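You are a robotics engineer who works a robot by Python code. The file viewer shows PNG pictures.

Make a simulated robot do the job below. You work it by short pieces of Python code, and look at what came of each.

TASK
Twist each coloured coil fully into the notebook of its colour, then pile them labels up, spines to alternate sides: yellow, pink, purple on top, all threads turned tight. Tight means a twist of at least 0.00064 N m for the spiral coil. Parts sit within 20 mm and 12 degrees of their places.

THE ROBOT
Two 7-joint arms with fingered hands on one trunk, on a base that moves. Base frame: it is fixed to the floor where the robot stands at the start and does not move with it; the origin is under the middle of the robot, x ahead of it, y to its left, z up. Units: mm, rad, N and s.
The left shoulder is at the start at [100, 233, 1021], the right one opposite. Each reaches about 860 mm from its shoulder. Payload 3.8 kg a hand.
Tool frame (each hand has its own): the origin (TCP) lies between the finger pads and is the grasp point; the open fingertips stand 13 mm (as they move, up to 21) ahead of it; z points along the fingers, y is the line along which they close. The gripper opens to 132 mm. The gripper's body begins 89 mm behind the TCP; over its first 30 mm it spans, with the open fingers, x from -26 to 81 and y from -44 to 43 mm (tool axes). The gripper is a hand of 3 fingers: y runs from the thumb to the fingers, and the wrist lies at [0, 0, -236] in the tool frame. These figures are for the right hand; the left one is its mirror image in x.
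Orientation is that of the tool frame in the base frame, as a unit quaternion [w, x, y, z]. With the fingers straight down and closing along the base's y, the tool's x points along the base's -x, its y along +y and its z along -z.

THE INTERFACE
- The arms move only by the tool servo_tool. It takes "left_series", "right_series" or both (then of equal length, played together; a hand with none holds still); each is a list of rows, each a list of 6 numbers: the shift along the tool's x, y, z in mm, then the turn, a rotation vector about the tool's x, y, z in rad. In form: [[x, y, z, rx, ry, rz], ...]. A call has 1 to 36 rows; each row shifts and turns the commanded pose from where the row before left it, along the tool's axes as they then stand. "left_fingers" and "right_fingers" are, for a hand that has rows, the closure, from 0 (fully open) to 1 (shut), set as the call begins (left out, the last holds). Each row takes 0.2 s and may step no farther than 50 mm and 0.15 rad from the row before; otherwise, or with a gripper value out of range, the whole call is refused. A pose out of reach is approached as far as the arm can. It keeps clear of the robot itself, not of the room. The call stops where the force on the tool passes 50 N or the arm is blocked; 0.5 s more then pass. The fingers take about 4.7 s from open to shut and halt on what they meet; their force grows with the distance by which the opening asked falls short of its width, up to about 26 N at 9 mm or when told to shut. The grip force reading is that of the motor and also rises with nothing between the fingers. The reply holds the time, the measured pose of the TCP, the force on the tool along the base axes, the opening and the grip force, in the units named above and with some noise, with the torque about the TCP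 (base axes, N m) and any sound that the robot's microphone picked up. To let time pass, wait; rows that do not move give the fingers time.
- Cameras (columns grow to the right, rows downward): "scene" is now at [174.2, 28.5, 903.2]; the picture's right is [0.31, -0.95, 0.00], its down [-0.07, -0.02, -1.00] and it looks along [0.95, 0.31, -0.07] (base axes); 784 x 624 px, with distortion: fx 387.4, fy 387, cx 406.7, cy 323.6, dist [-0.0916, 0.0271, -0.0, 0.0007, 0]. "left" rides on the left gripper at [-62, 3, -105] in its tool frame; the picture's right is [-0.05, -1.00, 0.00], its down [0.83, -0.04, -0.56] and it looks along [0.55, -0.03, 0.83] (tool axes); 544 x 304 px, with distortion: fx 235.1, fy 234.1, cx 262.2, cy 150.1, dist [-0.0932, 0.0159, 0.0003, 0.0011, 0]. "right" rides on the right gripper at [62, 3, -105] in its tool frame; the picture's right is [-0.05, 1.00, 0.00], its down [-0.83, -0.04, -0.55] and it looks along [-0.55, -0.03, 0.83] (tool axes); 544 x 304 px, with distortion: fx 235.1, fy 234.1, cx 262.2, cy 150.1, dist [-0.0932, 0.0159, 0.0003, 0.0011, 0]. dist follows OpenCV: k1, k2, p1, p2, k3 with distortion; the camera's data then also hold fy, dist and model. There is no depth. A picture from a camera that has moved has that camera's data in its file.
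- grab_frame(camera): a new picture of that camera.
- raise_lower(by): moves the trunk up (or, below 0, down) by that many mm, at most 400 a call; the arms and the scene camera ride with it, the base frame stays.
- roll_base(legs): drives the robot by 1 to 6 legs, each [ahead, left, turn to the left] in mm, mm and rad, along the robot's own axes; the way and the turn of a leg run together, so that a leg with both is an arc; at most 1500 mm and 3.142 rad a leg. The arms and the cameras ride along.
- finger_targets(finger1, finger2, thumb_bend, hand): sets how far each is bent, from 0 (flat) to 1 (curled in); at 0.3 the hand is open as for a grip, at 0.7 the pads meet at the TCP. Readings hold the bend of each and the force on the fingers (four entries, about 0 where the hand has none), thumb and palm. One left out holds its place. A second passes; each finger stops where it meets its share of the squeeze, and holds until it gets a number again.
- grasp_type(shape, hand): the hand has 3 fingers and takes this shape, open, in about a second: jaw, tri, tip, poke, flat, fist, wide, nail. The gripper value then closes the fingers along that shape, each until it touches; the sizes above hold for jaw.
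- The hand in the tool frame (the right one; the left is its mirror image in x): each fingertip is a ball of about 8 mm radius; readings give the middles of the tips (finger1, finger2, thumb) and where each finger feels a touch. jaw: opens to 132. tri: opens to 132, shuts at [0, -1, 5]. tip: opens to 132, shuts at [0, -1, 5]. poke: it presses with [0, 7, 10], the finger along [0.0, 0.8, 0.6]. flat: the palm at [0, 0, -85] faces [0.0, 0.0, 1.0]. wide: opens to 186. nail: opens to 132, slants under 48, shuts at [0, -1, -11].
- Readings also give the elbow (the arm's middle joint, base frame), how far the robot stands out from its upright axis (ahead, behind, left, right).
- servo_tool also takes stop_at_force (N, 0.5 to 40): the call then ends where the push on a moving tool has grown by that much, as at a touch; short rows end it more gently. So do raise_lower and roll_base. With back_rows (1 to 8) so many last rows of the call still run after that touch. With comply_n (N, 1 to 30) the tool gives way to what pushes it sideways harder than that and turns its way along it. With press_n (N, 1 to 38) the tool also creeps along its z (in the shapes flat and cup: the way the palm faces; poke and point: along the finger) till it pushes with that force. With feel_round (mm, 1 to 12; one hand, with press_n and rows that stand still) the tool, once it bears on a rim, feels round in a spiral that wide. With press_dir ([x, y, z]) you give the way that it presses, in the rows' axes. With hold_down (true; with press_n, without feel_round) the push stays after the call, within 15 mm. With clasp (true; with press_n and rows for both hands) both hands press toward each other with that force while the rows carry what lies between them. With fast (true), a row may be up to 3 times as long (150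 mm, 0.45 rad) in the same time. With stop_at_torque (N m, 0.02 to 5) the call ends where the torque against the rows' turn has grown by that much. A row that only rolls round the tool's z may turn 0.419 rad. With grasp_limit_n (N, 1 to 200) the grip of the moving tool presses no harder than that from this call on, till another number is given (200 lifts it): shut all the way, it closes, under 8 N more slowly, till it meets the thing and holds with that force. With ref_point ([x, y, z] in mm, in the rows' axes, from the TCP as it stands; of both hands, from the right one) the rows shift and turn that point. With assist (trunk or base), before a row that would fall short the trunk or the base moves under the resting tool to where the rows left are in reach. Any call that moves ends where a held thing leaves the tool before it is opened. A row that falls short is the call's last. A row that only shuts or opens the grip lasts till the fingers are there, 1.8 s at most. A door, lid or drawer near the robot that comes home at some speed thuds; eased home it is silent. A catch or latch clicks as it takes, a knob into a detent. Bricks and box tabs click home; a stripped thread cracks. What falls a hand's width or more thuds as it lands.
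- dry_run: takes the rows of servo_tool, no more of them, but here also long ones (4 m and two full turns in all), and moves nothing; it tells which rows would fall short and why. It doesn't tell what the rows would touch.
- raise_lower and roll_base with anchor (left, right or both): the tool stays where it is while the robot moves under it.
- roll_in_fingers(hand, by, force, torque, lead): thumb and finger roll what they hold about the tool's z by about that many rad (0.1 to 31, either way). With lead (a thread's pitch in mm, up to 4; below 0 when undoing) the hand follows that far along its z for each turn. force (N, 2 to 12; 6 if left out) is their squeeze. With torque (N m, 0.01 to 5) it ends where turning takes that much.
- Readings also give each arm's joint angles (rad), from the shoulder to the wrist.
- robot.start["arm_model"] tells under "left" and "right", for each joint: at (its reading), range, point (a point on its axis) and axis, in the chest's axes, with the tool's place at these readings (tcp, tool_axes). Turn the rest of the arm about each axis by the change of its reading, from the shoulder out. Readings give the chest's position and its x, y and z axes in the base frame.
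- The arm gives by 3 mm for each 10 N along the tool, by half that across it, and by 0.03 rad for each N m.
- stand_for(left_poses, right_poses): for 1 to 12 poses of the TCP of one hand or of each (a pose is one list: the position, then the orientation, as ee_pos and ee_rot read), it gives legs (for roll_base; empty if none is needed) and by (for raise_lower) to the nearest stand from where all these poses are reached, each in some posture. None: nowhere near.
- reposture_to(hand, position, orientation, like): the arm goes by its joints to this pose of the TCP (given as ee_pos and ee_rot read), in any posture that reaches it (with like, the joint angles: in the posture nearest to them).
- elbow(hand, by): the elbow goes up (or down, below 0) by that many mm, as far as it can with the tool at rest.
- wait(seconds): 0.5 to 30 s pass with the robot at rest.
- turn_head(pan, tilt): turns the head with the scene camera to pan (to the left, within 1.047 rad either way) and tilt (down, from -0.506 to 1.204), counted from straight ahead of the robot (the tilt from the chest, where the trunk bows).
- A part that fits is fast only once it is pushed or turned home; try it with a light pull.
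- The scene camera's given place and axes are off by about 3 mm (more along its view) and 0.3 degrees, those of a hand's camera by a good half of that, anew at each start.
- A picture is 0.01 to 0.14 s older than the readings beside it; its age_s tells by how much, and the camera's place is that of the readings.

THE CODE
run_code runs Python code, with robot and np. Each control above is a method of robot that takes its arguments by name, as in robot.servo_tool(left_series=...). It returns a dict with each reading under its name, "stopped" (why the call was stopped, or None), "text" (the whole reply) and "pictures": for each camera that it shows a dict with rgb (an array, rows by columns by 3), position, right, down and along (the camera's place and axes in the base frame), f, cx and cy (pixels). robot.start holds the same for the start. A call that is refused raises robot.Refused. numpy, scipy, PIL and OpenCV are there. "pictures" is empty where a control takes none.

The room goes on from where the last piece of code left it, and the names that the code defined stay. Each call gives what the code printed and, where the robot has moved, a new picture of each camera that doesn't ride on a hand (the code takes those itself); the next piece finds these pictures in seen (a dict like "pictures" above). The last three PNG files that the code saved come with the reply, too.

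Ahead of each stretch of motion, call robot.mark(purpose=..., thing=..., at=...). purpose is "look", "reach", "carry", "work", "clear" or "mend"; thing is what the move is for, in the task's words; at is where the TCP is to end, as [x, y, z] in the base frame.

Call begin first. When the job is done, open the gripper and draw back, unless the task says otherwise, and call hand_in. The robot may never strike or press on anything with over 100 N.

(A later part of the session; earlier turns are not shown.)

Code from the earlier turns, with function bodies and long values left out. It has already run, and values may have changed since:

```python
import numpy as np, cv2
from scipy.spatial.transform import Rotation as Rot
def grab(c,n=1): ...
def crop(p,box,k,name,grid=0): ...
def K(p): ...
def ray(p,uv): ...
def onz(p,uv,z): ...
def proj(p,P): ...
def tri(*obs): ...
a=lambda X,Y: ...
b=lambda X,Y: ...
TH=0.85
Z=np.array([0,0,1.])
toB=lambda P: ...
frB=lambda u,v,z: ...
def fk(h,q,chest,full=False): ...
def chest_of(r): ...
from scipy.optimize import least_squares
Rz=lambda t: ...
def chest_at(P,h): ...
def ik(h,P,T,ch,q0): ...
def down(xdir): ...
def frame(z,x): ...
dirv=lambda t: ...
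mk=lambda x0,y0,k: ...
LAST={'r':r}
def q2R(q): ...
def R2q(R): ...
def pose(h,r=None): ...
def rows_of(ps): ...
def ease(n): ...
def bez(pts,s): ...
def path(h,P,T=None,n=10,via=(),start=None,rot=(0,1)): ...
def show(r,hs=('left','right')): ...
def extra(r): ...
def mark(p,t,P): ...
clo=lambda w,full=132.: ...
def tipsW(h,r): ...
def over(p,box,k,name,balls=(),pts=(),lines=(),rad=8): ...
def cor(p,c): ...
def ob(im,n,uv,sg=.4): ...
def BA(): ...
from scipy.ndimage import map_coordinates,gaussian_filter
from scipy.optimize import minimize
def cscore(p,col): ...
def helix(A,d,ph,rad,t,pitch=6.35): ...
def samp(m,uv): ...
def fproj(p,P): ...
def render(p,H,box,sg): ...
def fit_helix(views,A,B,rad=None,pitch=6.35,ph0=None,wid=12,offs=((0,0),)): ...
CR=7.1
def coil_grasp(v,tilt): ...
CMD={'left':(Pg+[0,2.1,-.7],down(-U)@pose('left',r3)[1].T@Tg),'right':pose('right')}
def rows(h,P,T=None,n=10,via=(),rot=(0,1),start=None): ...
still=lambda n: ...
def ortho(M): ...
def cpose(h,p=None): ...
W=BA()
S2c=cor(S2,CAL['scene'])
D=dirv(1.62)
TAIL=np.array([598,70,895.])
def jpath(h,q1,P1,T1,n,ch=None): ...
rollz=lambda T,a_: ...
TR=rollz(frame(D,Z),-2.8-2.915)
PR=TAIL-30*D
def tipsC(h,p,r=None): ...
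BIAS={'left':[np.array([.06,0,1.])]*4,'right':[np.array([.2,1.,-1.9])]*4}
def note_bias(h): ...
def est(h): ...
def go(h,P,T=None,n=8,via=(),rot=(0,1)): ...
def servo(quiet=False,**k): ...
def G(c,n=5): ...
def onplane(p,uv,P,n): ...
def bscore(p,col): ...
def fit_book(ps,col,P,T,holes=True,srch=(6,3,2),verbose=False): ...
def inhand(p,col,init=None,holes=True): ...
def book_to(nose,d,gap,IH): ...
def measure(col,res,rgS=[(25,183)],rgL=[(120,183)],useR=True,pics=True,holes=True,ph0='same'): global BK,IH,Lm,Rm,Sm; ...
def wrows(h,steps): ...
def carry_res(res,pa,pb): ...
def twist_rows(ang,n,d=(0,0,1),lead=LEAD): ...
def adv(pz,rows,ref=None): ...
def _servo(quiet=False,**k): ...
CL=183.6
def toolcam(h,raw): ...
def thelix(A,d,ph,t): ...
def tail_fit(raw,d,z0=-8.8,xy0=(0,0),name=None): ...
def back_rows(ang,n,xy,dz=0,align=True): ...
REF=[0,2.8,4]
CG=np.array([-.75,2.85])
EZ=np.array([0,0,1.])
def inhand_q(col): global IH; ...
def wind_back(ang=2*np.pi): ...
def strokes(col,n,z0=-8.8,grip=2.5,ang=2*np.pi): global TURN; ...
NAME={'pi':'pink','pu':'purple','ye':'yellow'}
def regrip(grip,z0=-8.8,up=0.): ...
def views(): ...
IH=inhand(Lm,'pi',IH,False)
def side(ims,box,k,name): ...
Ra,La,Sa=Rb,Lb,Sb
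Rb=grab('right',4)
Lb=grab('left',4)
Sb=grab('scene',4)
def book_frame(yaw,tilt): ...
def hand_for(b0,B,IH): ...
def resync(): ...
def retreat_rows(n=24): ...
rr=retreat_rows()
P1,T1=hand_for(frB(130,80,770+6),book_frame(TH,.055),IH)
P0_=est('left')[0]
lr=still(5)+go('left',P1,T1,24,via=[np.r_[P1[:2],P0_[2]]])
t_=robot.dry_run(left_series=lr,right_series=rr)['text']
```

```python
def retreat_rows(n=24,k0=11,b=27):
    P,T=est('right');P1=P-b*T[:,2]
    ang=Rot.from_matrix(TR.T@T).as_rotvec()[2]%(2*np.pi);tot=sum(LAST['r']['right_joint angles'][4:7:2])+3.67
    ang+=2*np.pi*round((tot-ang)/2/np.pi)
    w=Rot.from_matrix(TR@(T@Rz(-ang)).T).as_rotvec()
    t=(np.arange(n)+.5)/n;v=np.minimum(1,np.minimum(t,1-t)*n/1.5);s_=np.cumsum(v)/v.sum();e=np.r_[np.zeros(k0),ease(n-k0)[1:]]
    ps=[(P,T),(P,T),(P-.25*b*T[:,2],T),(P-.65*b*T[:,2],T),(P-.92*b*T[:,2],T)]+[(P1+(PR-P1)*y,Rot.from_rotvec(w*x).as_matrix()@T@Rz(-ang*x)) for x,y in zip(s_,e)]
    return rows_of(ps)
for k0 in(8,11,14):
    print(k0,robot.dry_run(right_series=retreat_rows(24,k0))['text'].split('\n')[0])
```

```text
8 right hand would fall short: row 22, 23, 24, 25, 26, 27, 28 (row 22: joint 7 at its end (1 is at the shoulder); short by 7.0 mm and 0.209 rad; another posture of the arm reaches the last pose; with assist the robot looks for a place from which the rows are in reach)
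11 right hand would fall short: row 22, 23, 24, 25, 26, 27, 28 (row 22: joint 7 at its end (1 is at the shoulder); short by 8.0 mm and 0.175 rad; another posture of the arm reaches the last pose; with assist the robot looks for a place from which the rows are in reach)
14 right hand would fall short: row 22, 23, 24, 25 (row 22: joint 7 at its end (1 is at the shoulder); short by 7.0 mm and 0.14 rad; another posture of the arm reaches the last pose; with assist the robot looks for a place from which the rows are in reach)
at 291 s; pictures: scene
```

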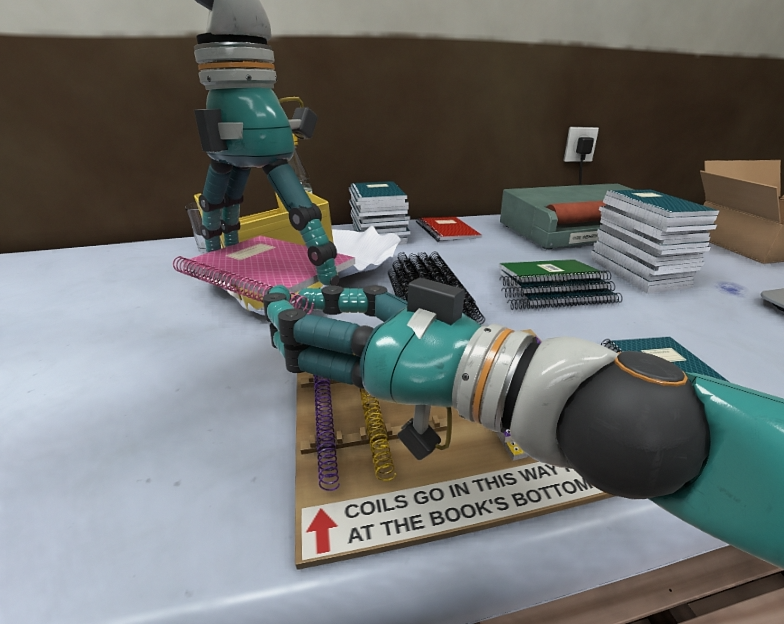

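```python
qPR=np.array([0.08,0.487,-0.3,2.059,-1.363,0.716,-2.304])
def retreat_rows(n=24,m=13,b=30,q6m=.18):
    r=LAST['r'];ch=chest_of(r);q0=np.array(r['right_joint angles']);P,T=est('right');a0,A0=fk('right',q0,ch);a1,A1=fk('right',qPR,ch)
    w0=Rot.from_matrix(T@A0.T).as_rotvec();w1=Rot.from_matrix(TR@A1.T).as_rotvec()
    t=(np.arange(n)+.5)/n;v=np.minimum(1,np.minimum(t,1-t)*n/1.5);s_=np.r_[0,0,0,np.cumsum(v)/v.sum()]
    P1=P-b*T[:,2];Ps=[P-f*b*T[:,2] for f in(.2,.55,1)]+[P1+(PR-P1)*(1-(1-k/n)**1.3) for k in range(1,n+1)]
    ps=[(P,T),(P,T)];N=n+3
    for i,(x,Pd) in enumerate(zip(s_,Ps)):
        f=np.linalg.norm(Pd-P)/np.linalg.norm(PR-P);g=min(1,x*n/m)
        q5=q0[4]+(qPR[4]-q0[4])*g;q7=q0[4]+q0[6]+(qPR[4]+qPR[6]-q0[4]-q0[6])*x-q5
        q6=q0[5]+(q6m-q0[5])*min(1,(i+1)/5)+(qPR[5]-q6m)*max(0,(x*n-m+2)/(n-m+2))
        qr=q0[:4]+(qPR[:4]-q0[:4])*f;off=(1-f)*(P-a0)+f*(PR-a1)
        o=least_squares(lambda y:np.r_[fk('right',np.r_[y,q5,q6,q7],ch)[0]+off-Pd,5*(y-qr)],qr)
        ps.append((Pd,ortho(Rot.from_rotvec((1-f)*w0+f*w1).as_matrix()@fk('right',np.r_[o.x,q5,q6,q7],ch)[1])))
    return rows_of(ps),ps
for q6m in(.12,.2):
    rr,ps=retreat_rows(q6m=q6m)
    print(q6m,robot.dry_run(right_series=rr)['text'].split('\n')[0],max(np.linalg.norm(w[3:]) for w in rr))
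    for P,T in ps[::3]: print('  ',P,P-236*T[:,2],P+T@[85,0,-110])
```

```text
0.12 right hand would fall short: row 22, 23, 24, 25, 26, 27, 28 (row 22: joint 7 at its end (1 is at the shoulder); short by 3.0 mm and 0.227 rad; another posture of the arm reaches the last pose; with assist the robot looks for a place from which the rows are in reach) 0.4135137411219112
   [591.799 238.501 892.624] [604.474   2.842 892.835] [590.117 128.176 808.063]
   [592.685 222.025 892.638] [589.052 -13.91  888.457] [578.17  113.742 806.679]
   [594.059 190.522 892.902] [560.198 -42.498 877.059] [600.991  84.177 803.64 ]
   [594.999 164.409 893.266] [553.314 -65.57  860.589] [658.398  44.186 864.079]
   [595.895 139.509 893.613] [556.403 -90.06  855.739] [619.643  13.488 947.278]
   [596.742 115.977 893.941] [ 557.365 -114.803  864.176] [526.702   8.526 947.547]
   [597.532  94.03  894.247] [ 569.651 -139.768  878.223] [504.233  -3.622 861.319]
   [598.253  73.997 894.526] [ 581.57 -161.13  883.  ] [587.736 -31.243 804.31 ]
   [598.885  56.443 894.771] [ 594.767 -179.435  888.395] [676.162 -54.048 860.934]
   [599.378  42.742 894.962] [ 610.025 -193.017  894.374] [659.346 -64.823 959.449]
0.2 right hand would fall short: row 22, 23, 24, 25, 26, 27, 28 (row 22: joint 7 at its end (1 is at the shoulder); short by 3.0 mm and 0.227 rad; another posture of the arm reaches the last pose; with assist the robot looks for a place from which the rows are in reach) 0.41307754124225815
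   [591.799 238.501 892.624] [604.474   2.842 892.835] [590.117 128.176 808.063]
   [592.685 222.025 892.638] [584.406 -13.804 889.165] [575.561 113.807 807.078]
   [594.059 190.522 892.902] [547.748 -40.271 875.998] [593.417  84.779 802.664]
   [594.999 164.409 893.266] [544.782 -62.394 851.618] [653.688  43.437 857.963]
   [595.895 139.509 893.613] [558.794 -88.469 845.179] [620.545  11.416 941.672]
   [596.742 115.977 893.941] [ 568.832 -115.987  860.626] [530.55    4.745 944.646]
   [597.532  94.03  894.247] [ 579.07  -140.863  880.831] [508.739  -7.605 860.916]
   [598.253  73.997 894.526] [ 587.963 -161.579  884.822] [591.629 -32.228 805.098]
   [598.885  56.443 894.771] [ 598.136 -179.494  889.382] [677.913 -53.085 861.86 ]
   [599.378  42.742 894.962] [ 610.363 -193.001  894.476] [659.465 -64.711 959.525]
at 291 s; pictures: scene
```

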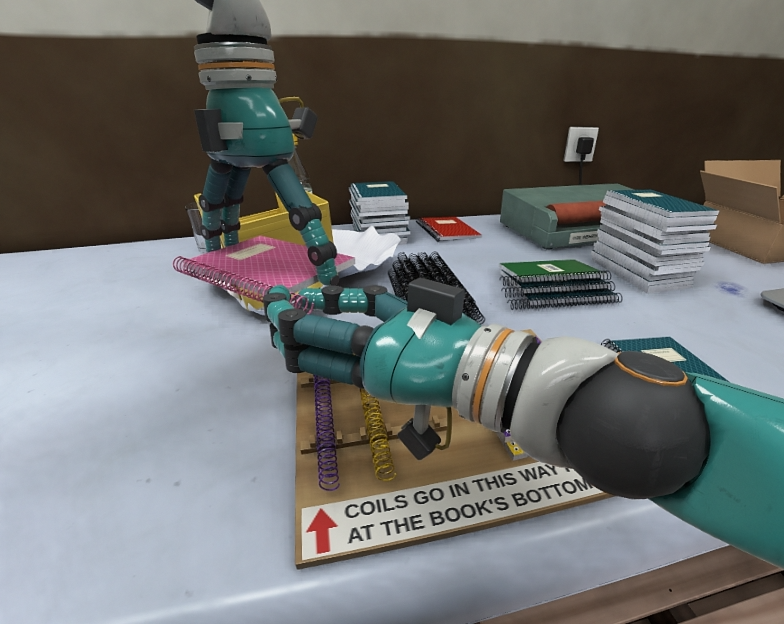

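```python
for q6m,m in[(0.0,20),(0.04,20),(0.08,22),(0.0,16)]:
    rr,ps=retreat_rows(q6m=q6m,m=m)
    print(q6m,m,robot.dry_run(right_series=rr)['text'].split('\n')[0][:110],max(np.linalg.norm(w[3:]) for w in rr))
def retreat2(n=22,k0=17,N=28):
    P,T=est('right')
    ang=Rot.from_matrix(TR.T@T).as_rotvec()[2]%(2*np.pi);tot=sum(LAST['r']['right_joint angles'][4:7:2])+3.67
    ang+=2*np.pi*round((tot-ang)/2/np.pi)
    w=Rot.from_matrix(TR@(T@Rz(-ang)).T).as_rotvec()
    t=(np.arange(n)+.5)/n;v=np.minimum(1,np.minimum(t,1-t)*n/1.5);s_=np.r_[np.cumsum(v)/v.sum(),np.ones(N-n)];e=np.r_[np.zeros(k0),ease(N-k0)[1:]]
    return rows_of([(P,T),(P,T)]+[(P+(PR-P)*y,Rot.from_rotvec(w*y).as_matrix()@T@Rz(-ang*x)) for x,y in zip(s_,e)])
for k0 in(8,12,15,18): print(k0,robot.dry_run(right_series=retreat2(k0=k0))['text'].split('\n')[0][:110])
```

```text
0.0 20 right hand would fall short: row 24, 25, 26, 27, 28 (row 24: joint 3, 7 at its end (1 is at the shoulder); sho 0.4445409899706046
0.04 20 every row is in reach 0.44154277660111857
0.08 22 every row is in reach 0.4636596572997936
0.0 16 every row is in reach 0.4218350063628402
8 right hand would fall short: row 18, 19, 20, 21 (row 18: joint 7 at its end (1 is at the shoulder); short by 1
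12 right hand would fall short: row 18, 19, 20 (row 18: joint 7 at its end (1 is at the shoulder); short by 11.0 
15 right hand would fall short: row 18 (row 18: joint 7 at its end (1 is at the shoulder); short by 6.0 mm and 0.
18 right hand would fall short: row 18 (row 18: joint 7 at its end (1 is at the shoulder); short by 1.0 mm and 0.
at 291 s; pictures: scene
```

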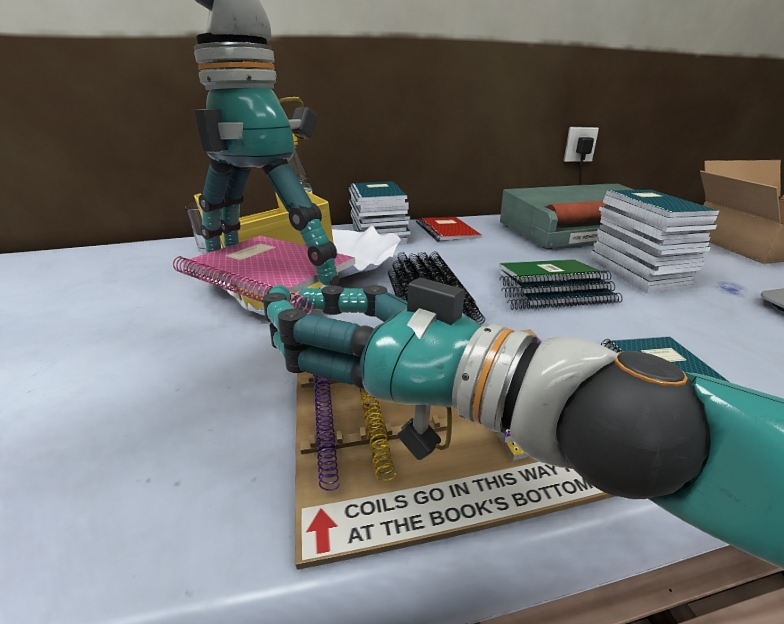

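```python
rr,ps=retreat_rows(q6m=.04,m=20)
lr=still(5)+go('left',P1,T1,len(rr)-5,via=[np.r_[P1[:2],P0_[2]]])
t_=robot.dry_run(left_series=lr,right_series=rr)['text'];print(t_);assert t_.startswith('every')
mark('carry','pink notebook',P1)
r=servo(left_series=lr,right_series=rr,right_fingers=clo(26),fast=True)
print(inhand_q('pi'),est('left')[0],P1,est('right')[0],cpose('right')[0])
```

```text
every row is in reach
left fingertips at the last pose, as now bent (base frame): [[573.0, 355.0, 773.0], [555.0, 371.0, 774.0], [459.0, 245.0, 774.0]]
right fingertips at the last pose, as now bent (base frame): [[614.0, 47.0, 900.0], [604.0, 45.0, 878.0], [587.0, 44.0, 904.0]]
t 297.9 stopped None
  left P [510.3, 304.3, 775.8] q [-0.019, 0.354, 0.935, 0.009] F [-0.4, 0.6, -0.3] M [0.01, 0.0, 0.0] open 140.1 grip 12.2 ff [5.0, 5.1, 0.1, 0.0, 10.1, 0.0] 
      tips [[-11.7, 78.9, 2.7], [12.8, 79.1, 3.1], [0.0, -79.2, 2.1]] J [1.368, 1.168, -1.559, 1.988, -1.833, 1.173, -1.534]
  right P [598.7, 40.1, 894.2] q [0.627, -0.612, -0.355, -0.326] F [-0.2, -0.1, 0.3] M [0.02, -0.02, -0.06] open 25.3 grip 0.0 ff [0.0, 0.1, 0.1, 0.0, 0.0, 0.1] 
      tips [[12.0, 21.4, 5.8], [-12.6, 20.1, 5.0], [0.4, -22.4, 3.9]] J [0.333, 0.925, -0.752, 2.077, -0.426, 0.272, -3.03]
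  >> left_touch: [[-10.8, 73.8, 3.4], [11.8, 73.1, 2.2], [-0.3, -71.8, -0.3]]
  >> left joints allow a turn about the tool's z of: [1.396, -4.887]
  >> right joints allow a turn about the tool's z of: [6.283, -0.698]
(array([ 1.435, -0.315,  0.606]), array([[ 1.   , -0.   ,  0.001],
       [ 0.   ,  1.   , -0.009],
       [-0.001,  0.009,  1.   ]])) [511.201 304.707 776.383] [511.586 304.042 776.486] [598.648  39.97  895.152] [598.789  40.052 895.323]
at 298 s; pictures: scene
```

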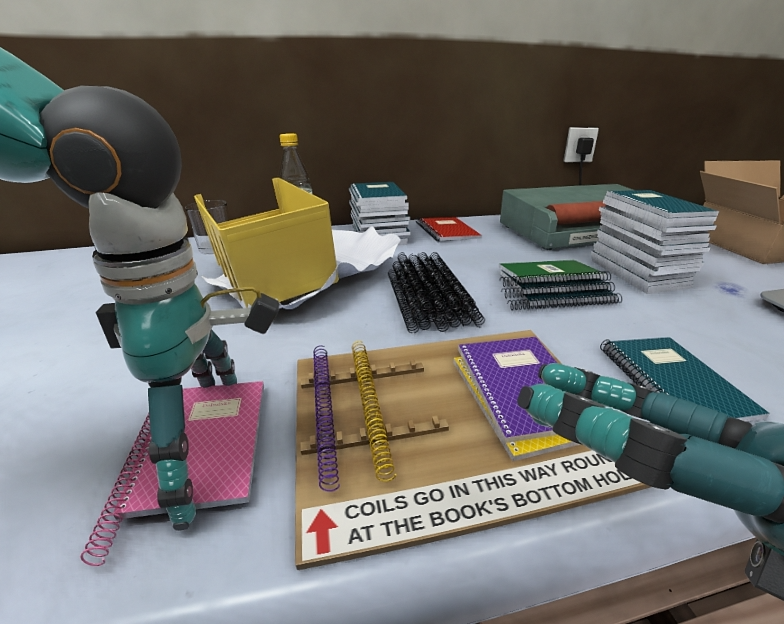

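```python
r=servo(left_series=wrows('left',[-2*Z,-2*Z]+[-.8*Z]*6),stop_at_force=2.0);print(est('left')[0])
print(inhand_q('pi'))
```

```text
t 299.7 stopped stopped in row 7 (left hand): the force on the tool changed by as much as was asked; the commanded pose now lies on the row's line, as far along as the tool got
  left P [512.0, 304.8, 771.2] q [-0.019, 0.352, 0.936, 0.011] F [-0.6, -0.1, 0.6] M [0.12, -0.05, -0.01] open 140.2 grip 12.1 ff [5.1, 5.3, 0.1, 0.0, 9.9, 0.0] 
      tips [[-11.7, 78.9, 2.7], [12.8, 79.1, 3.1], [0.0, -79.2, 2.1]] J [1.382, 1.162, -1.587, 1.979, -1.838, 1.154, -1.529]
  >> left_touch: [[-11.1, 73.2, 2.2], [12.4, 73.0, 2.1], [-0.2, -72.8, 0.0]]
  >> left joints allow a turn about the tool's z of: [1.396, -5.061]
  >> stopped in row 7 (left hand): the force on the tool changed by as much as was asked; the commanded pose now lies on the row's line, as far along as the tool got
[511.991 304.567 770.64 ]
(array([ 1.366, -0.022,  0.479]), array([[ 1.   , -0.002,  0.003],
       [ 0.002,  1.   , -0.008],
       [-0.003,  0.008,  1.   ]]))
at 300 s; pictures: scene
```

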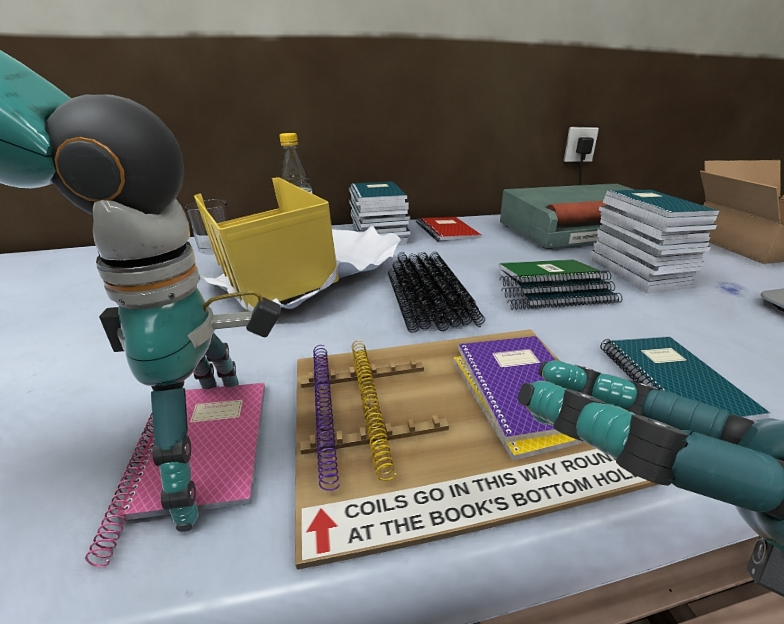

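```python
Lb=G('left');P0_,T0=est('left')
mark('clear','pink notebook',P0_+[0,0,45])
r=servo(left_series=still(1)+go('left',P0_+[0,0,45],None,5),left_fingers=clo(162,186))
Lp=G('left');Sp=G('scene')
PINK=fit_book([Lp],'pi',P0_+T0@IH[0],T0@IH[1],False,verbose=True);print(toB(PINK[0]),PINK[1])
Pg,Tg=coil_grasp(-31.2,0.0);P0_=est('left')[0]
mark('reach','purple coil',Pg)
r=servo(left_series=go('left',Pg+[0,0,30],Tg,18,via=[P0_+[0,0,40],Pg+[0,0,75]]),left_fingers=clo(25,186))
L4=G('left');S4=G('scene')
rs,sc=fit_helix([(S2c,[(3,175)]),(L4,[(5,140)])],frB(45,-31.2,782.3),frB(229,-31.2,782.3),rad=CR);print(toB(rs[0]),toB(rs[0]+CL*rs[1]),rs[2],sc)
crop(Lp,(60,20,460,260),4,'a.png');crop(L4,(0,0,544,304),3,'b.png')
```

```text
t 302.1 stopped None
  left P [511.7, 304.2, 814.3] q [-0.019, 0.352, 0.936, 0.009] F [0.9, 0.0, -0.2] M [0.03, -0.02, 0.02] open 162.3 grip 0.0 ff [0.0, 0.1, 0.1, 0.0, 0.1, 0.0] 
      tips [[-12.0, 89.0, -4.4], [12.1, 88.7, -4.4], [0.2, -90.6, -4.9]] J [1.445, 1.223, -1.541, 2.046, -1.754, 1.22, -1.541]
  >> left joints allow a turn about the tool's z of: [1.396, -4.538]
edges 72 holes 0 med 0.04542312330110257
[131.526  80.289 770.017] [[-0.749  0.662 -0.025]
 [ 0.661  0.75   0.037]
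 [ 0.044  0.011 -0.999]]
t 306.0 stopped None
  left P [598.7, 238.0, 816.0] q [0.0, -0.411, 0.912, 0.0] F [0.2, -0.1, 0.2] M [-0.03, -0.02, -0.02] open 25.5 grip 0.1 ff [0.0, 0.0, 0.0, 0.1, 0.0, 0.0] 
      tips [[-12.6, 19.7, 4.8], [12.0, 19.2, 4.6], [-0.5, -21.7, 4.0]] J [1.482, 0.932, -1.459, 1.81, -1.721, 1.288, 0.068]
  >> left joints allow a turn about the tool's z of: [2.967, -2.967]
[ 45.    -31.055 782.041] [228.599 -31.45  782.23 ] 4.849028064501564 [0.816 0.852]
at 306 s; pictures: scene, a.png, b.png
```

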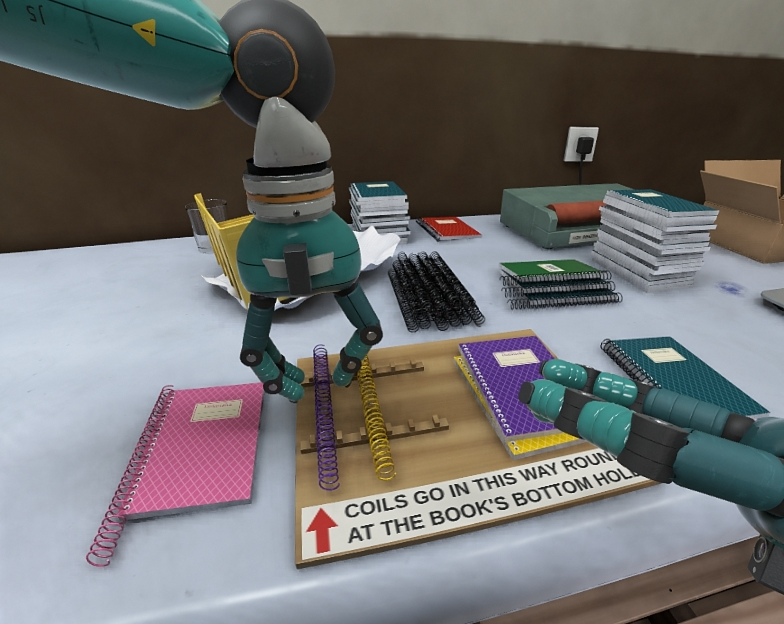

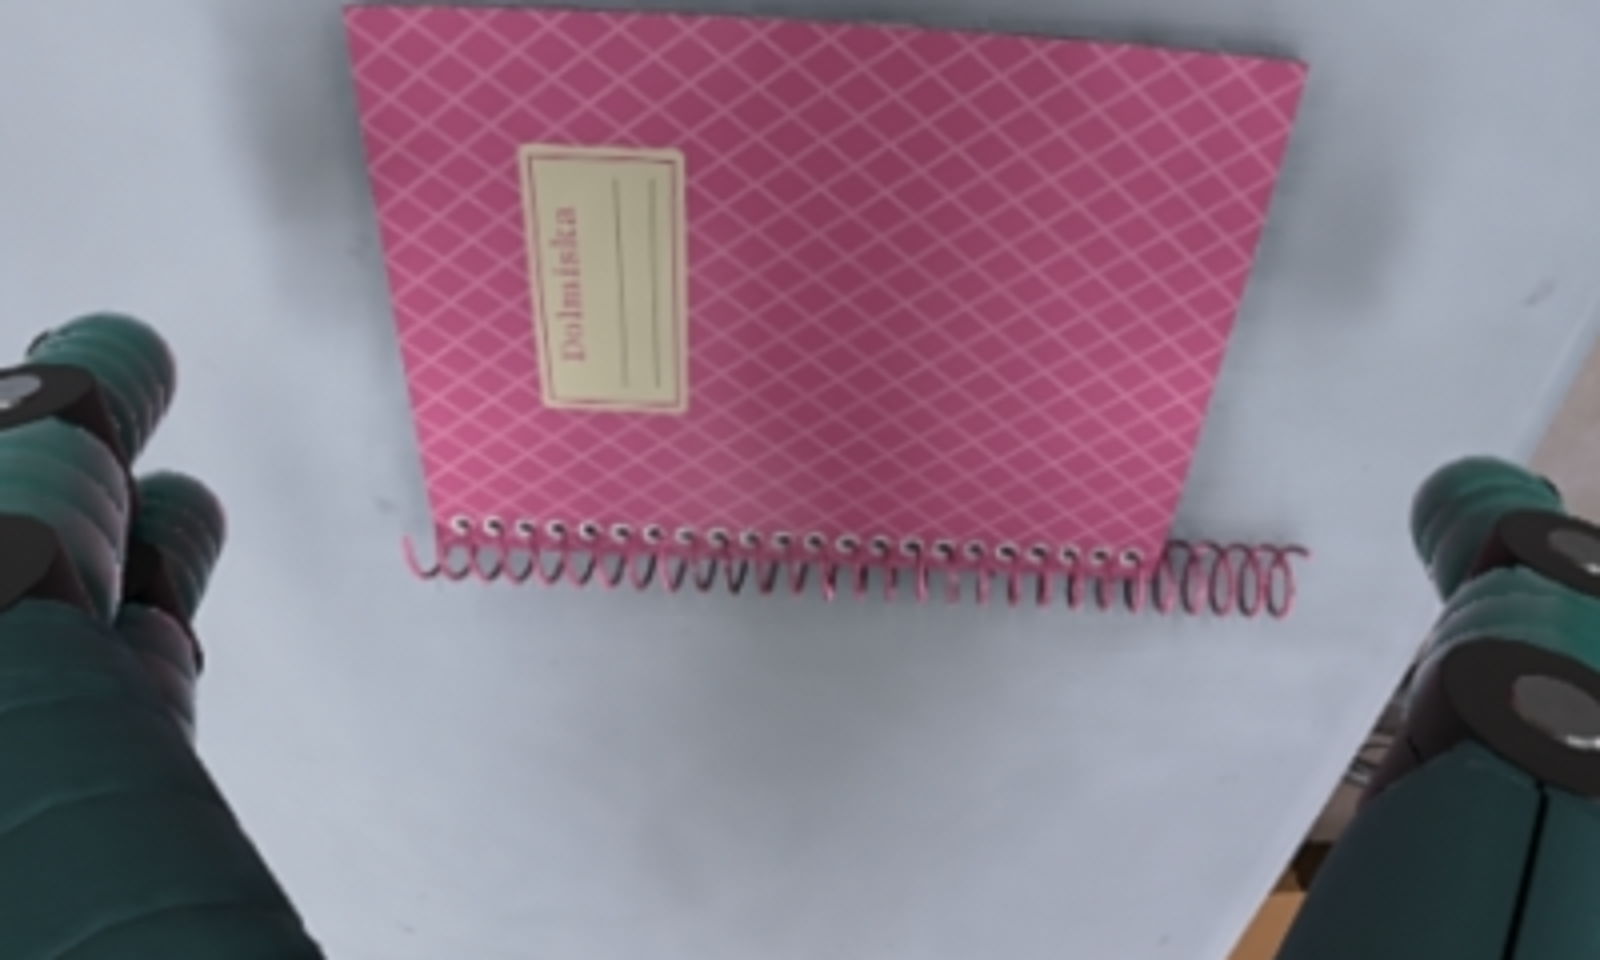

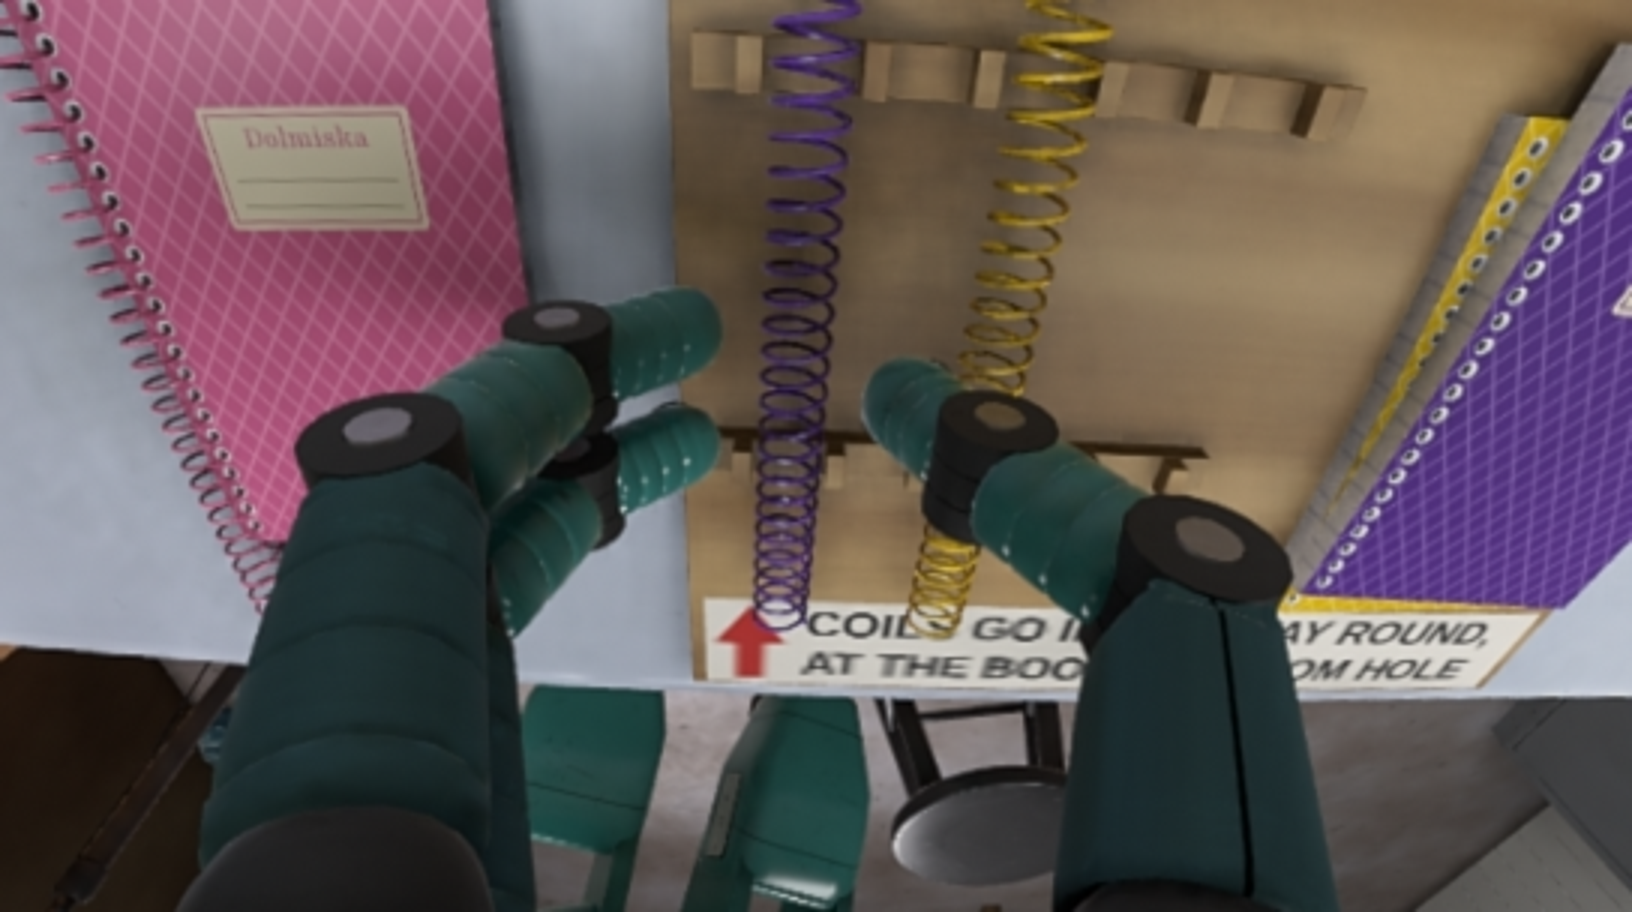

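```python
def pick_coil(col,Pg,Tg):
    mark('reach',NAME[col]+' coil',Pg)
    r=servo(True,left_series=go('left',Pg+[0,0,.6],Tg,6));print(r['left_finger forces'],r['left_ee_pos'],Pg)
    assert max(r['left_finger forces'])<3
    r=servo(left_series=still(5),left_fingers=1.0,grasp_limit_n=5)
    assert 10<r['left_opening']<16 and min(r['left_finger forces'][:2])>1
    TL=Rz(1.62-TH)@Tg;PL=TAIL+91*D-TL@np.array([0,-.8,4.3]);P0_=est('left')[0]
    mark('carry',NAME[col]+' coil',PL)
    return servo(left_series=go('left',PL,TL,14,via=[P0_+[0,0,50],P0_+[0,0,105]],rot=(.15,1)))
r=pick_coil('pu',Pg,Tg)
def meas_handover():
    L5=G('left');S5=G('scene');R5=G('right')
    res,sc=fit_helix([(S5,[(0,62),(160,183)]),(L5,[(0,145)]),(R5,[(0,60)])],TAIL,TAIL+CL*D,rad=CR,offs=[(i,j) for i in(-1.5,0,1.5) for j in(-1.5,0,1.5)]);print(res,sc,D)
    hl=[helix(*res[:4],np.arange(0,CL,.2))]
    P,T=est('right');bl=np.array(LAST['r']['right_fingertips'])@T.T+P
    over(S5,(270,270,600,430),5,'a.png',lines=hl,balls=bl);over(L5,(190,80,330,290),5,'b.png',lines=hl,balls=bl);over(R5,(190,30,340,170),6,'c.png',lines=hl,balls=bl)
    print(T.T@(res[0]-P),T.T@res[1]);return res
res=meas_handover()
```

```text
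[0.0, 0.0, 0.1, 0.1, 0.0, 0.0] [598.1, 238.1, 786.2] [599.014 238.531 785.9  ]
t 309.4 stopped None
  left P [598.3, 238.1, 786.6] q [-0.001, -0.41, 0.912, 0.001] F [0.3, -0.1, 0.1] M [0.02, 0.01, 0.01] open 13.1 grip 4.9 ff [2.7, 2.0, 0.0, 0.0, 4.9, 0.0] 
      tips [[-11.8, 13.3, 5.0], [11.5, 13.3, 4.9], [0.0, -15.9, 3.7]] J [1.435, 0.897, -1.48, 1.768, -1.77, 1.248, 0.061]
  >> left_mean force: [-0.14, -0.06, 0.22]
  >> left_touch: [[-11.1, 7.5, 4.9], [11.3, 6.3, 5.0], [-0.1, -8.9, 4.0]]
  >> right_mean force: [0.07, -0.08, -0.05]
  >> left joints allow a turn about the tool's z of: [2.967, -2.967]
t 312.5 stopped None
  left P [591.8, 160.2, 899.1] q [-0.002, 0.726, -0.687, 0.0] F [0.1, 0.0, -0.1] M [-0.01, 0.0, 0.0] open 13.0 grip 4.7 ff [2.7, 2.2, 0.1, 0.0, 4.9, 0.1] 
      tips [[-11.8, 13.3, 5.0], [12.1, 13.8, 4.3], [0.0, -15.9, 3.7]] J [1.618, 0.846, -1.361, 1.944, -1.621, 1.447, 1.073]
  >> left_touch: [[-11.1, 6.8, 4.9], [12.5, 7.9, 4.9], [0.6, -9.4, 3.8]]
  >> left joints allow a turn about the tool's z of: [4.014, -1.92]
(array([596.854,  69.944, 894.302]), array([-0.033,  0.999,  0.028]), 1.0878058304446958, 7.1, 6.35) [0.572 0.866 0.563] [-0.049  0.999  0.   ]
[-0.844  0.173 30.027] [ 0.033 -0.002  0.999]
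at 313 s; pictures: scene, a.png, b.png, c.png
```

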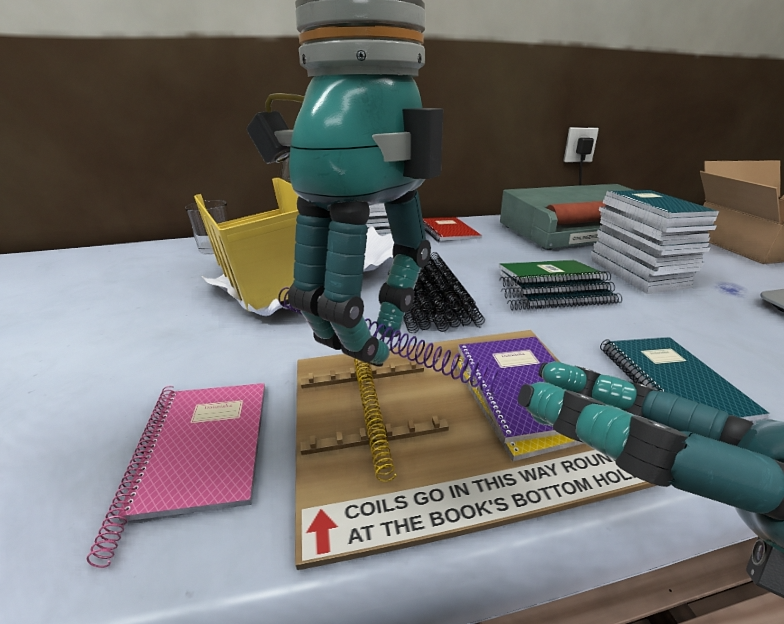

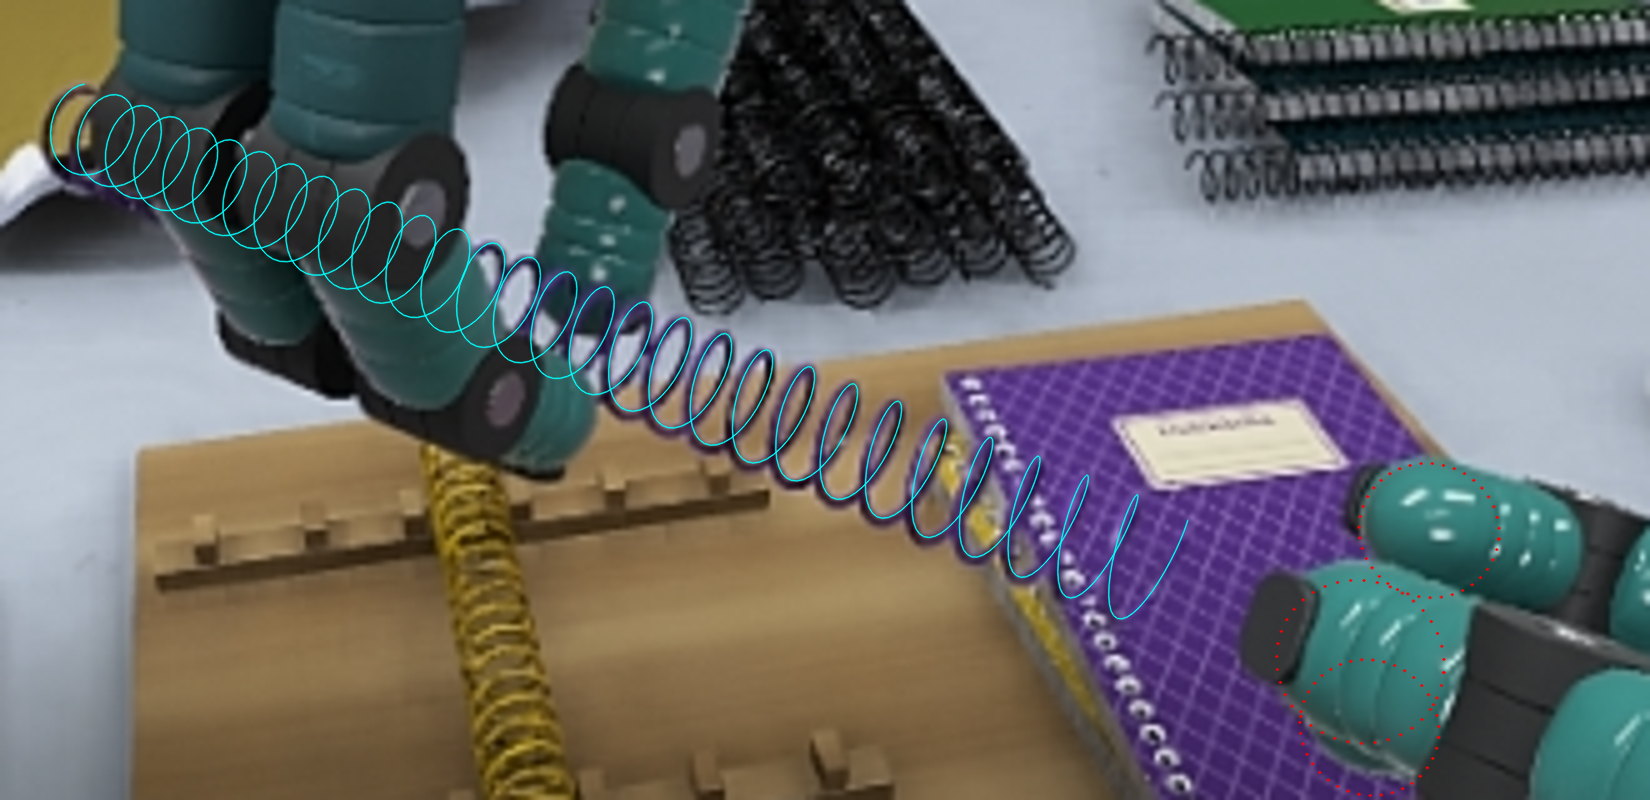

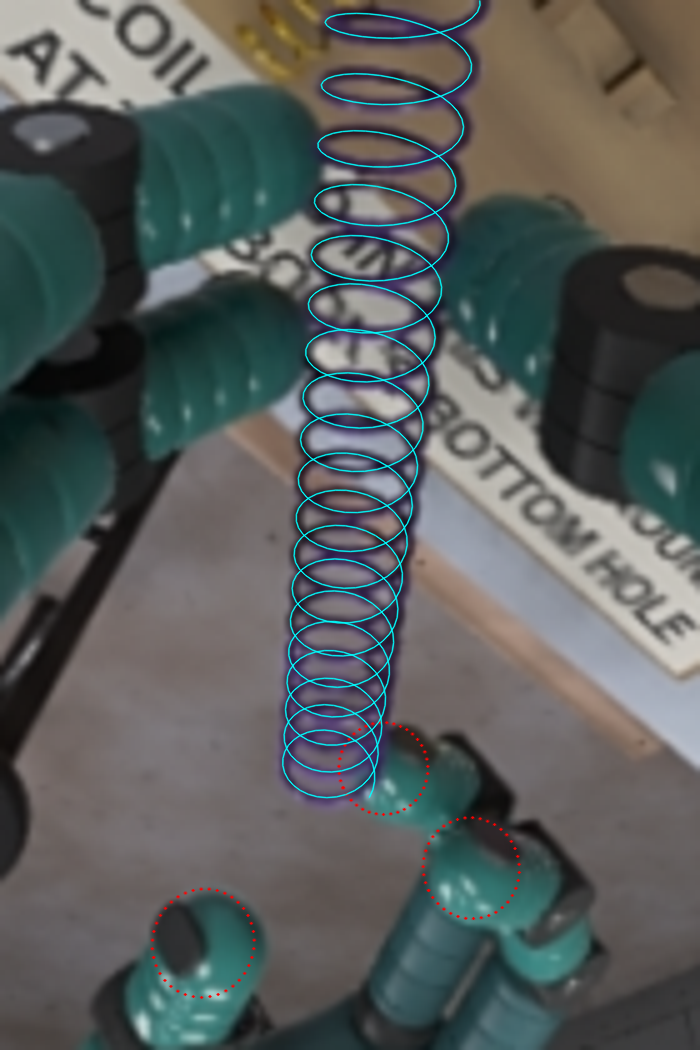

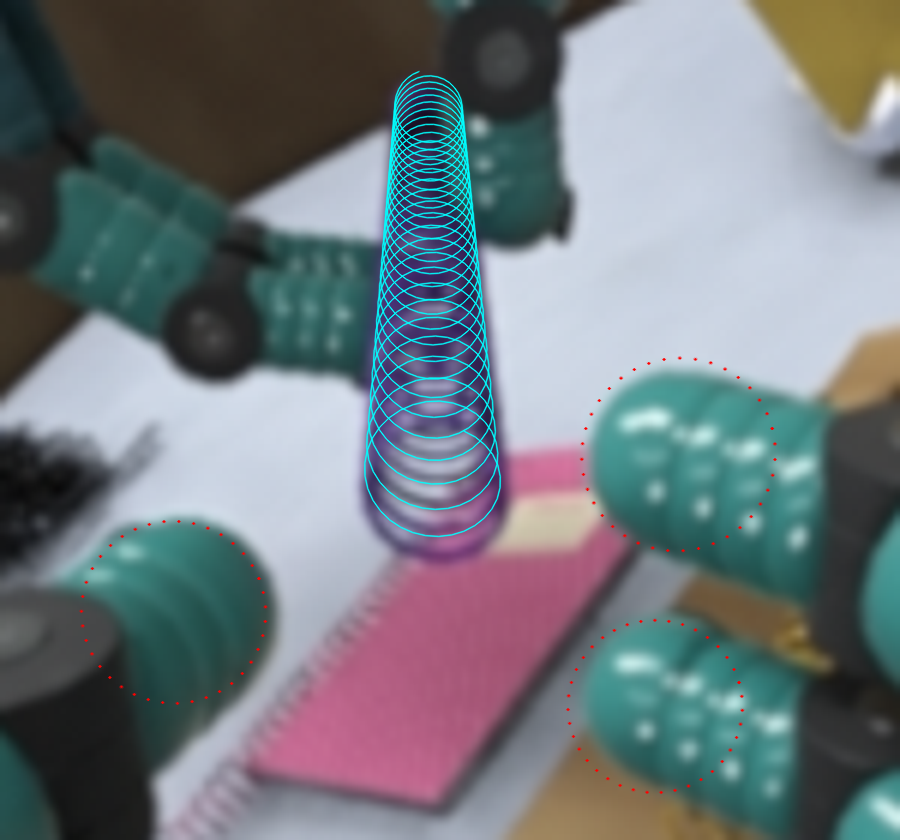

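```python
P,T=est('right');T1=frame(res[1]-[0,0,.006],T[:,0]);P1=res[0]-T1@np.array([1.4,2.9,-8])
mark('reach','purple coil',P1)
r=servo(right_series=go('right',P1,T1,7,via=[P1-15*res[1]]))
R6=grab('right',5)
for z0 in(-7,-8.5,-10): print(z0,tail_fit(R6,EZ,z0,xy0=CG,name='a.png' if z0==-8.5 else None))
```

```text
t 314.3 stopped None
  right P [594.8, 77.2, 895.6] q [0.632, -0.608, -0.347, -0.333] F [0.1, 0.0, -0.4] M [0.0, -0.02, -0.04] open 25.3 grip 0.0 ff [0.0, 0.0, 0.0, 0.0, 0.1, 0.0] 
      tips [[12.0, 21.4, 5.8], [-12.6, 20.1, 5.0], [0.4, -22.4, 3.9]] J [0.365, 0.794, -0.756, 2.044, -0.716, 0.225, -2.787]
  >> left_touch: [[-11.1, 6.9, 5.1], [12.5, 7.3, 5.2], [0.7, -9.2, 4.6]]
  >> right joints allow a turn about the tool's z of: [6.283, -0.698]
-7 (array([0.728, 1.641]), 0.9812880966635207, 0.78)
-8.5 (array([0.889, 1.642]), 6.081961869883488, 0.77)
-10 (array([1.236, 1.667]), 5.118589278892785, 0.76)
at 314 s; pictures: scene, a.png
```

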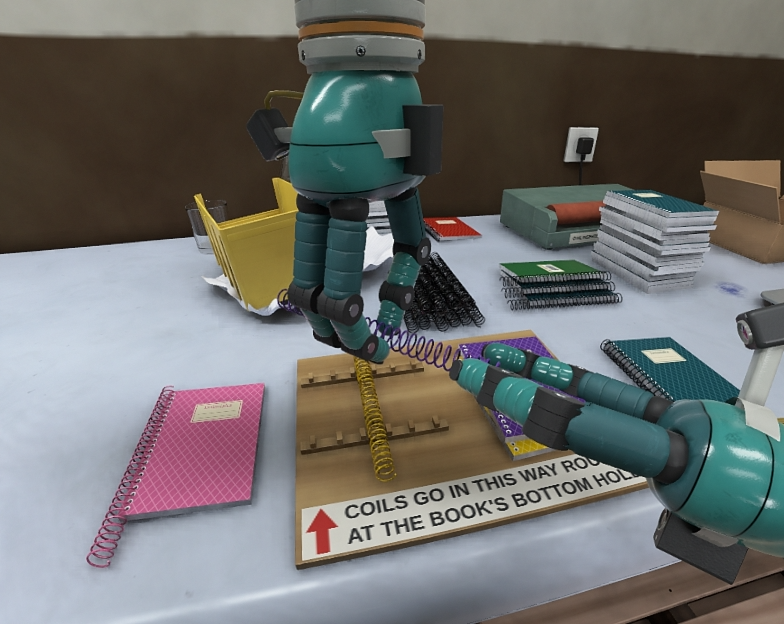

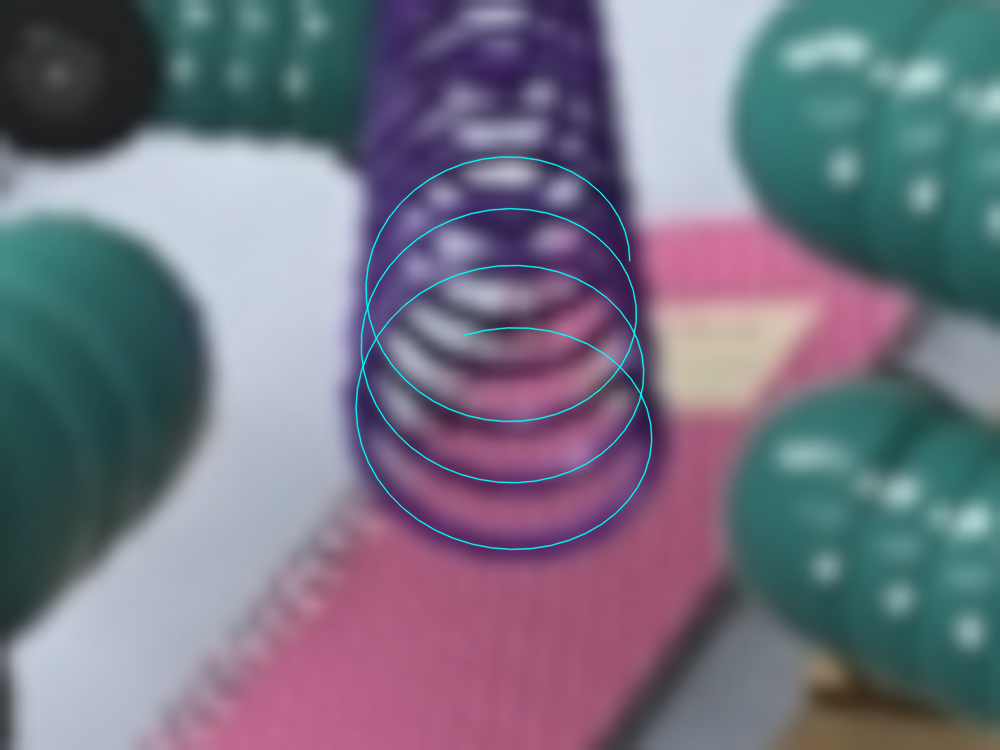

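```python
def tail_fit2(raw,col,ph,x0,name=None,span=(2.,1.5,3.),d=EZ):
    p=toolcam('right',raw);t=np.arange(0,70,.07);A=np.log(p['rgb'].astype(float)+20);x=np.array(x0,float)
    I0=A-gaussian_filter(A,(4,4,0));chn=2 if col=='ye' else 1
    for it in range(2):
        M=np.zeros(I0.shape[:2],np.uint8);uv,z=fproj(p,x+np.outer(np.arange(-5,20),d))
        for q,zz in zip(uv,z): cv2.circle(M,(int(q[0]),int(q[1])),int((11 if it==0 else 10)*p['f']/zz),1,-1)
        ys,xs=np.nonzero(M);box=(xs.min()-8,ys.min()-8,xs.max()+9,ys.max()+9);M=M[box[1]:box[3],box[0]:box[2]]>0
        I=I0[box[1]:box[3],box[0]:box[2]][M];I=I-I.mean(0);Q,_=np.linalg.qr(I)
        def f(y):
            J=render(p,thelix(np.array(y),d,ph,t),box,1.1);v=(J-gaussian_filter(J,4))[M];v-=v.mean();return np.sign(I[:,chn]@v)*np.linalg.norm(Q.T@v)/np.linalg.norm(v)
        c=[y for _,y in sorted((f(y),y) for y in [(x[0]+i,x[1]+j,x[2]+k) for i in np.linspace(-span[0],span[0],5) for j in(-span[1],0,span[1]) for k in np.linspace(-span[2],span[2],5)])[:3]] if it==0 else [x]
        best=min((minimize(f,np.array(y),method='Nelder-Mead',options=dict(initial_simplex=np.vstack([y,np.array(y)+np.eye(3)*.5]),xatol=.02,fatol=1e-4)) for y in c),key=lambda o:o.fun);x=best.x
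    if name: over(p,(215,95,315,170),8,name,lines=[thelix(x,d,ph,t[:300:2])])
    return x,round(float(-best.fun),2)
print(tail_fit2(R6,'pu',1.0,[0,2,-8]))
r=servo(True,right_series=[[1.4,-1.2,1.2,0,0,0]]+still(6),right_fingers=1.0,grasp_limit_n=4);print(r['right_finger forces'],r['right_opening'])
print(tail_fit2(grab('right',4),'pu',1.0,[-.7,2.8,-8],name='a.png'))
assert min(r['right_finger forces'][:2])>1
P0_=est('left')[0];mark('clear','purple coil',P0_+[0,0,50])
PUc=(W['uFL']+W['uFR'])/2;E=dirv(TH-.048);Pb=PUc+72.6*E;Tb=down(np.cross(Z,E));Ph=Pb+[0,0,28];print(toB(Pb))
lr=[[0,0,-1,0,0,0]]+go('left',Ph-[0,0,1],Tb,27,via=[P0_+[0,0,85],P0_+[60,-20,70],Ph+[0,0,110]],rot=(.06,.97))
t_=robot.dry_run(left_series=lr)['text'];assert t_.startswith('every')
mark('reach','purple notebook',Pb)
r=servo(left_series=still(2)+lr,left_fingers=clo(156,186));show(r,['right'])
L7=G('left');S7=G('scene');R7=G('right')
crop(L7,(0,0,544,304),3,'b.png',50)
IH=inhand(L7,'pu',(np.array([0,0,28.]),np.eye(3)))
```

```text
(array([ 0.189,  1.637, -6.121]), 0.79)
[2.0, 1.2, 0.0, 0.0, 2.7, 0.0] 8.5
(array([-0.393,  2.357, -8.529]), 0.69)
[ 135.313 -235.586  781.801]
t 324.3 stopped None
  left P [750.0, 100.7, 809.8] q [0.001, 0.375, 0.927, 0.0] F [-0.3, 0.7, 0.2] M [-0.03, -0.01, 0.03] open 154.8 grip 0.2 ff [0.1, 0.0, 0.0, 0.0, 0.0, 0.0] 
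      tips [[-12.7, 85.9, -2.2], [11.7, 86.0, -1.8], [-0.3, -87.2, -2.5]] J [1.611, 0.284, -1.412, 1.011, -1.662, 1.354, -1.702]
  >> right_touch: [[7.6, 7.6, 4.5], [-5.9, 7.4, 4.9], [-0.9, -6.1, 4.1]]
  >> left joints allow a turn about the tool's z of: [1.222, -4.712]
t 324.3 stopped None
  right P [593.9, 78.2, 897.0] q [0.631, -0.608, -0.348, -0.333] F [0.3, 0.0, -0.7] M [0.0, -0.01, -0.01] open 9.0 grip 3.9 ff [2.5, 1.2, 0.1, 0.0, 3.2, 0.0] 
      tips [[12.7, 11.9, 5.5], [-12.5, 12.0, 4.8], [-0.4, -13.0, 4.1]] J [0.37, 0.798, -0.761, 2.051, -0.717, 0.215, -2.784]
  >> right_touch: [[7.6, 7.6, 4.5], [-5.9, 7.4, 4.9], [-0.9, -6.1, 4.1]]
  >> left joints allow a turn about the tool's z of: [1.222, -4.712]
edges 96 holes 21 med 0.15423721243599633
book in hand [-1.807 -2.683 27.693] [-0.001 -0.     0.002]
at 324 s; pictures: scene, a.png, b.png
```

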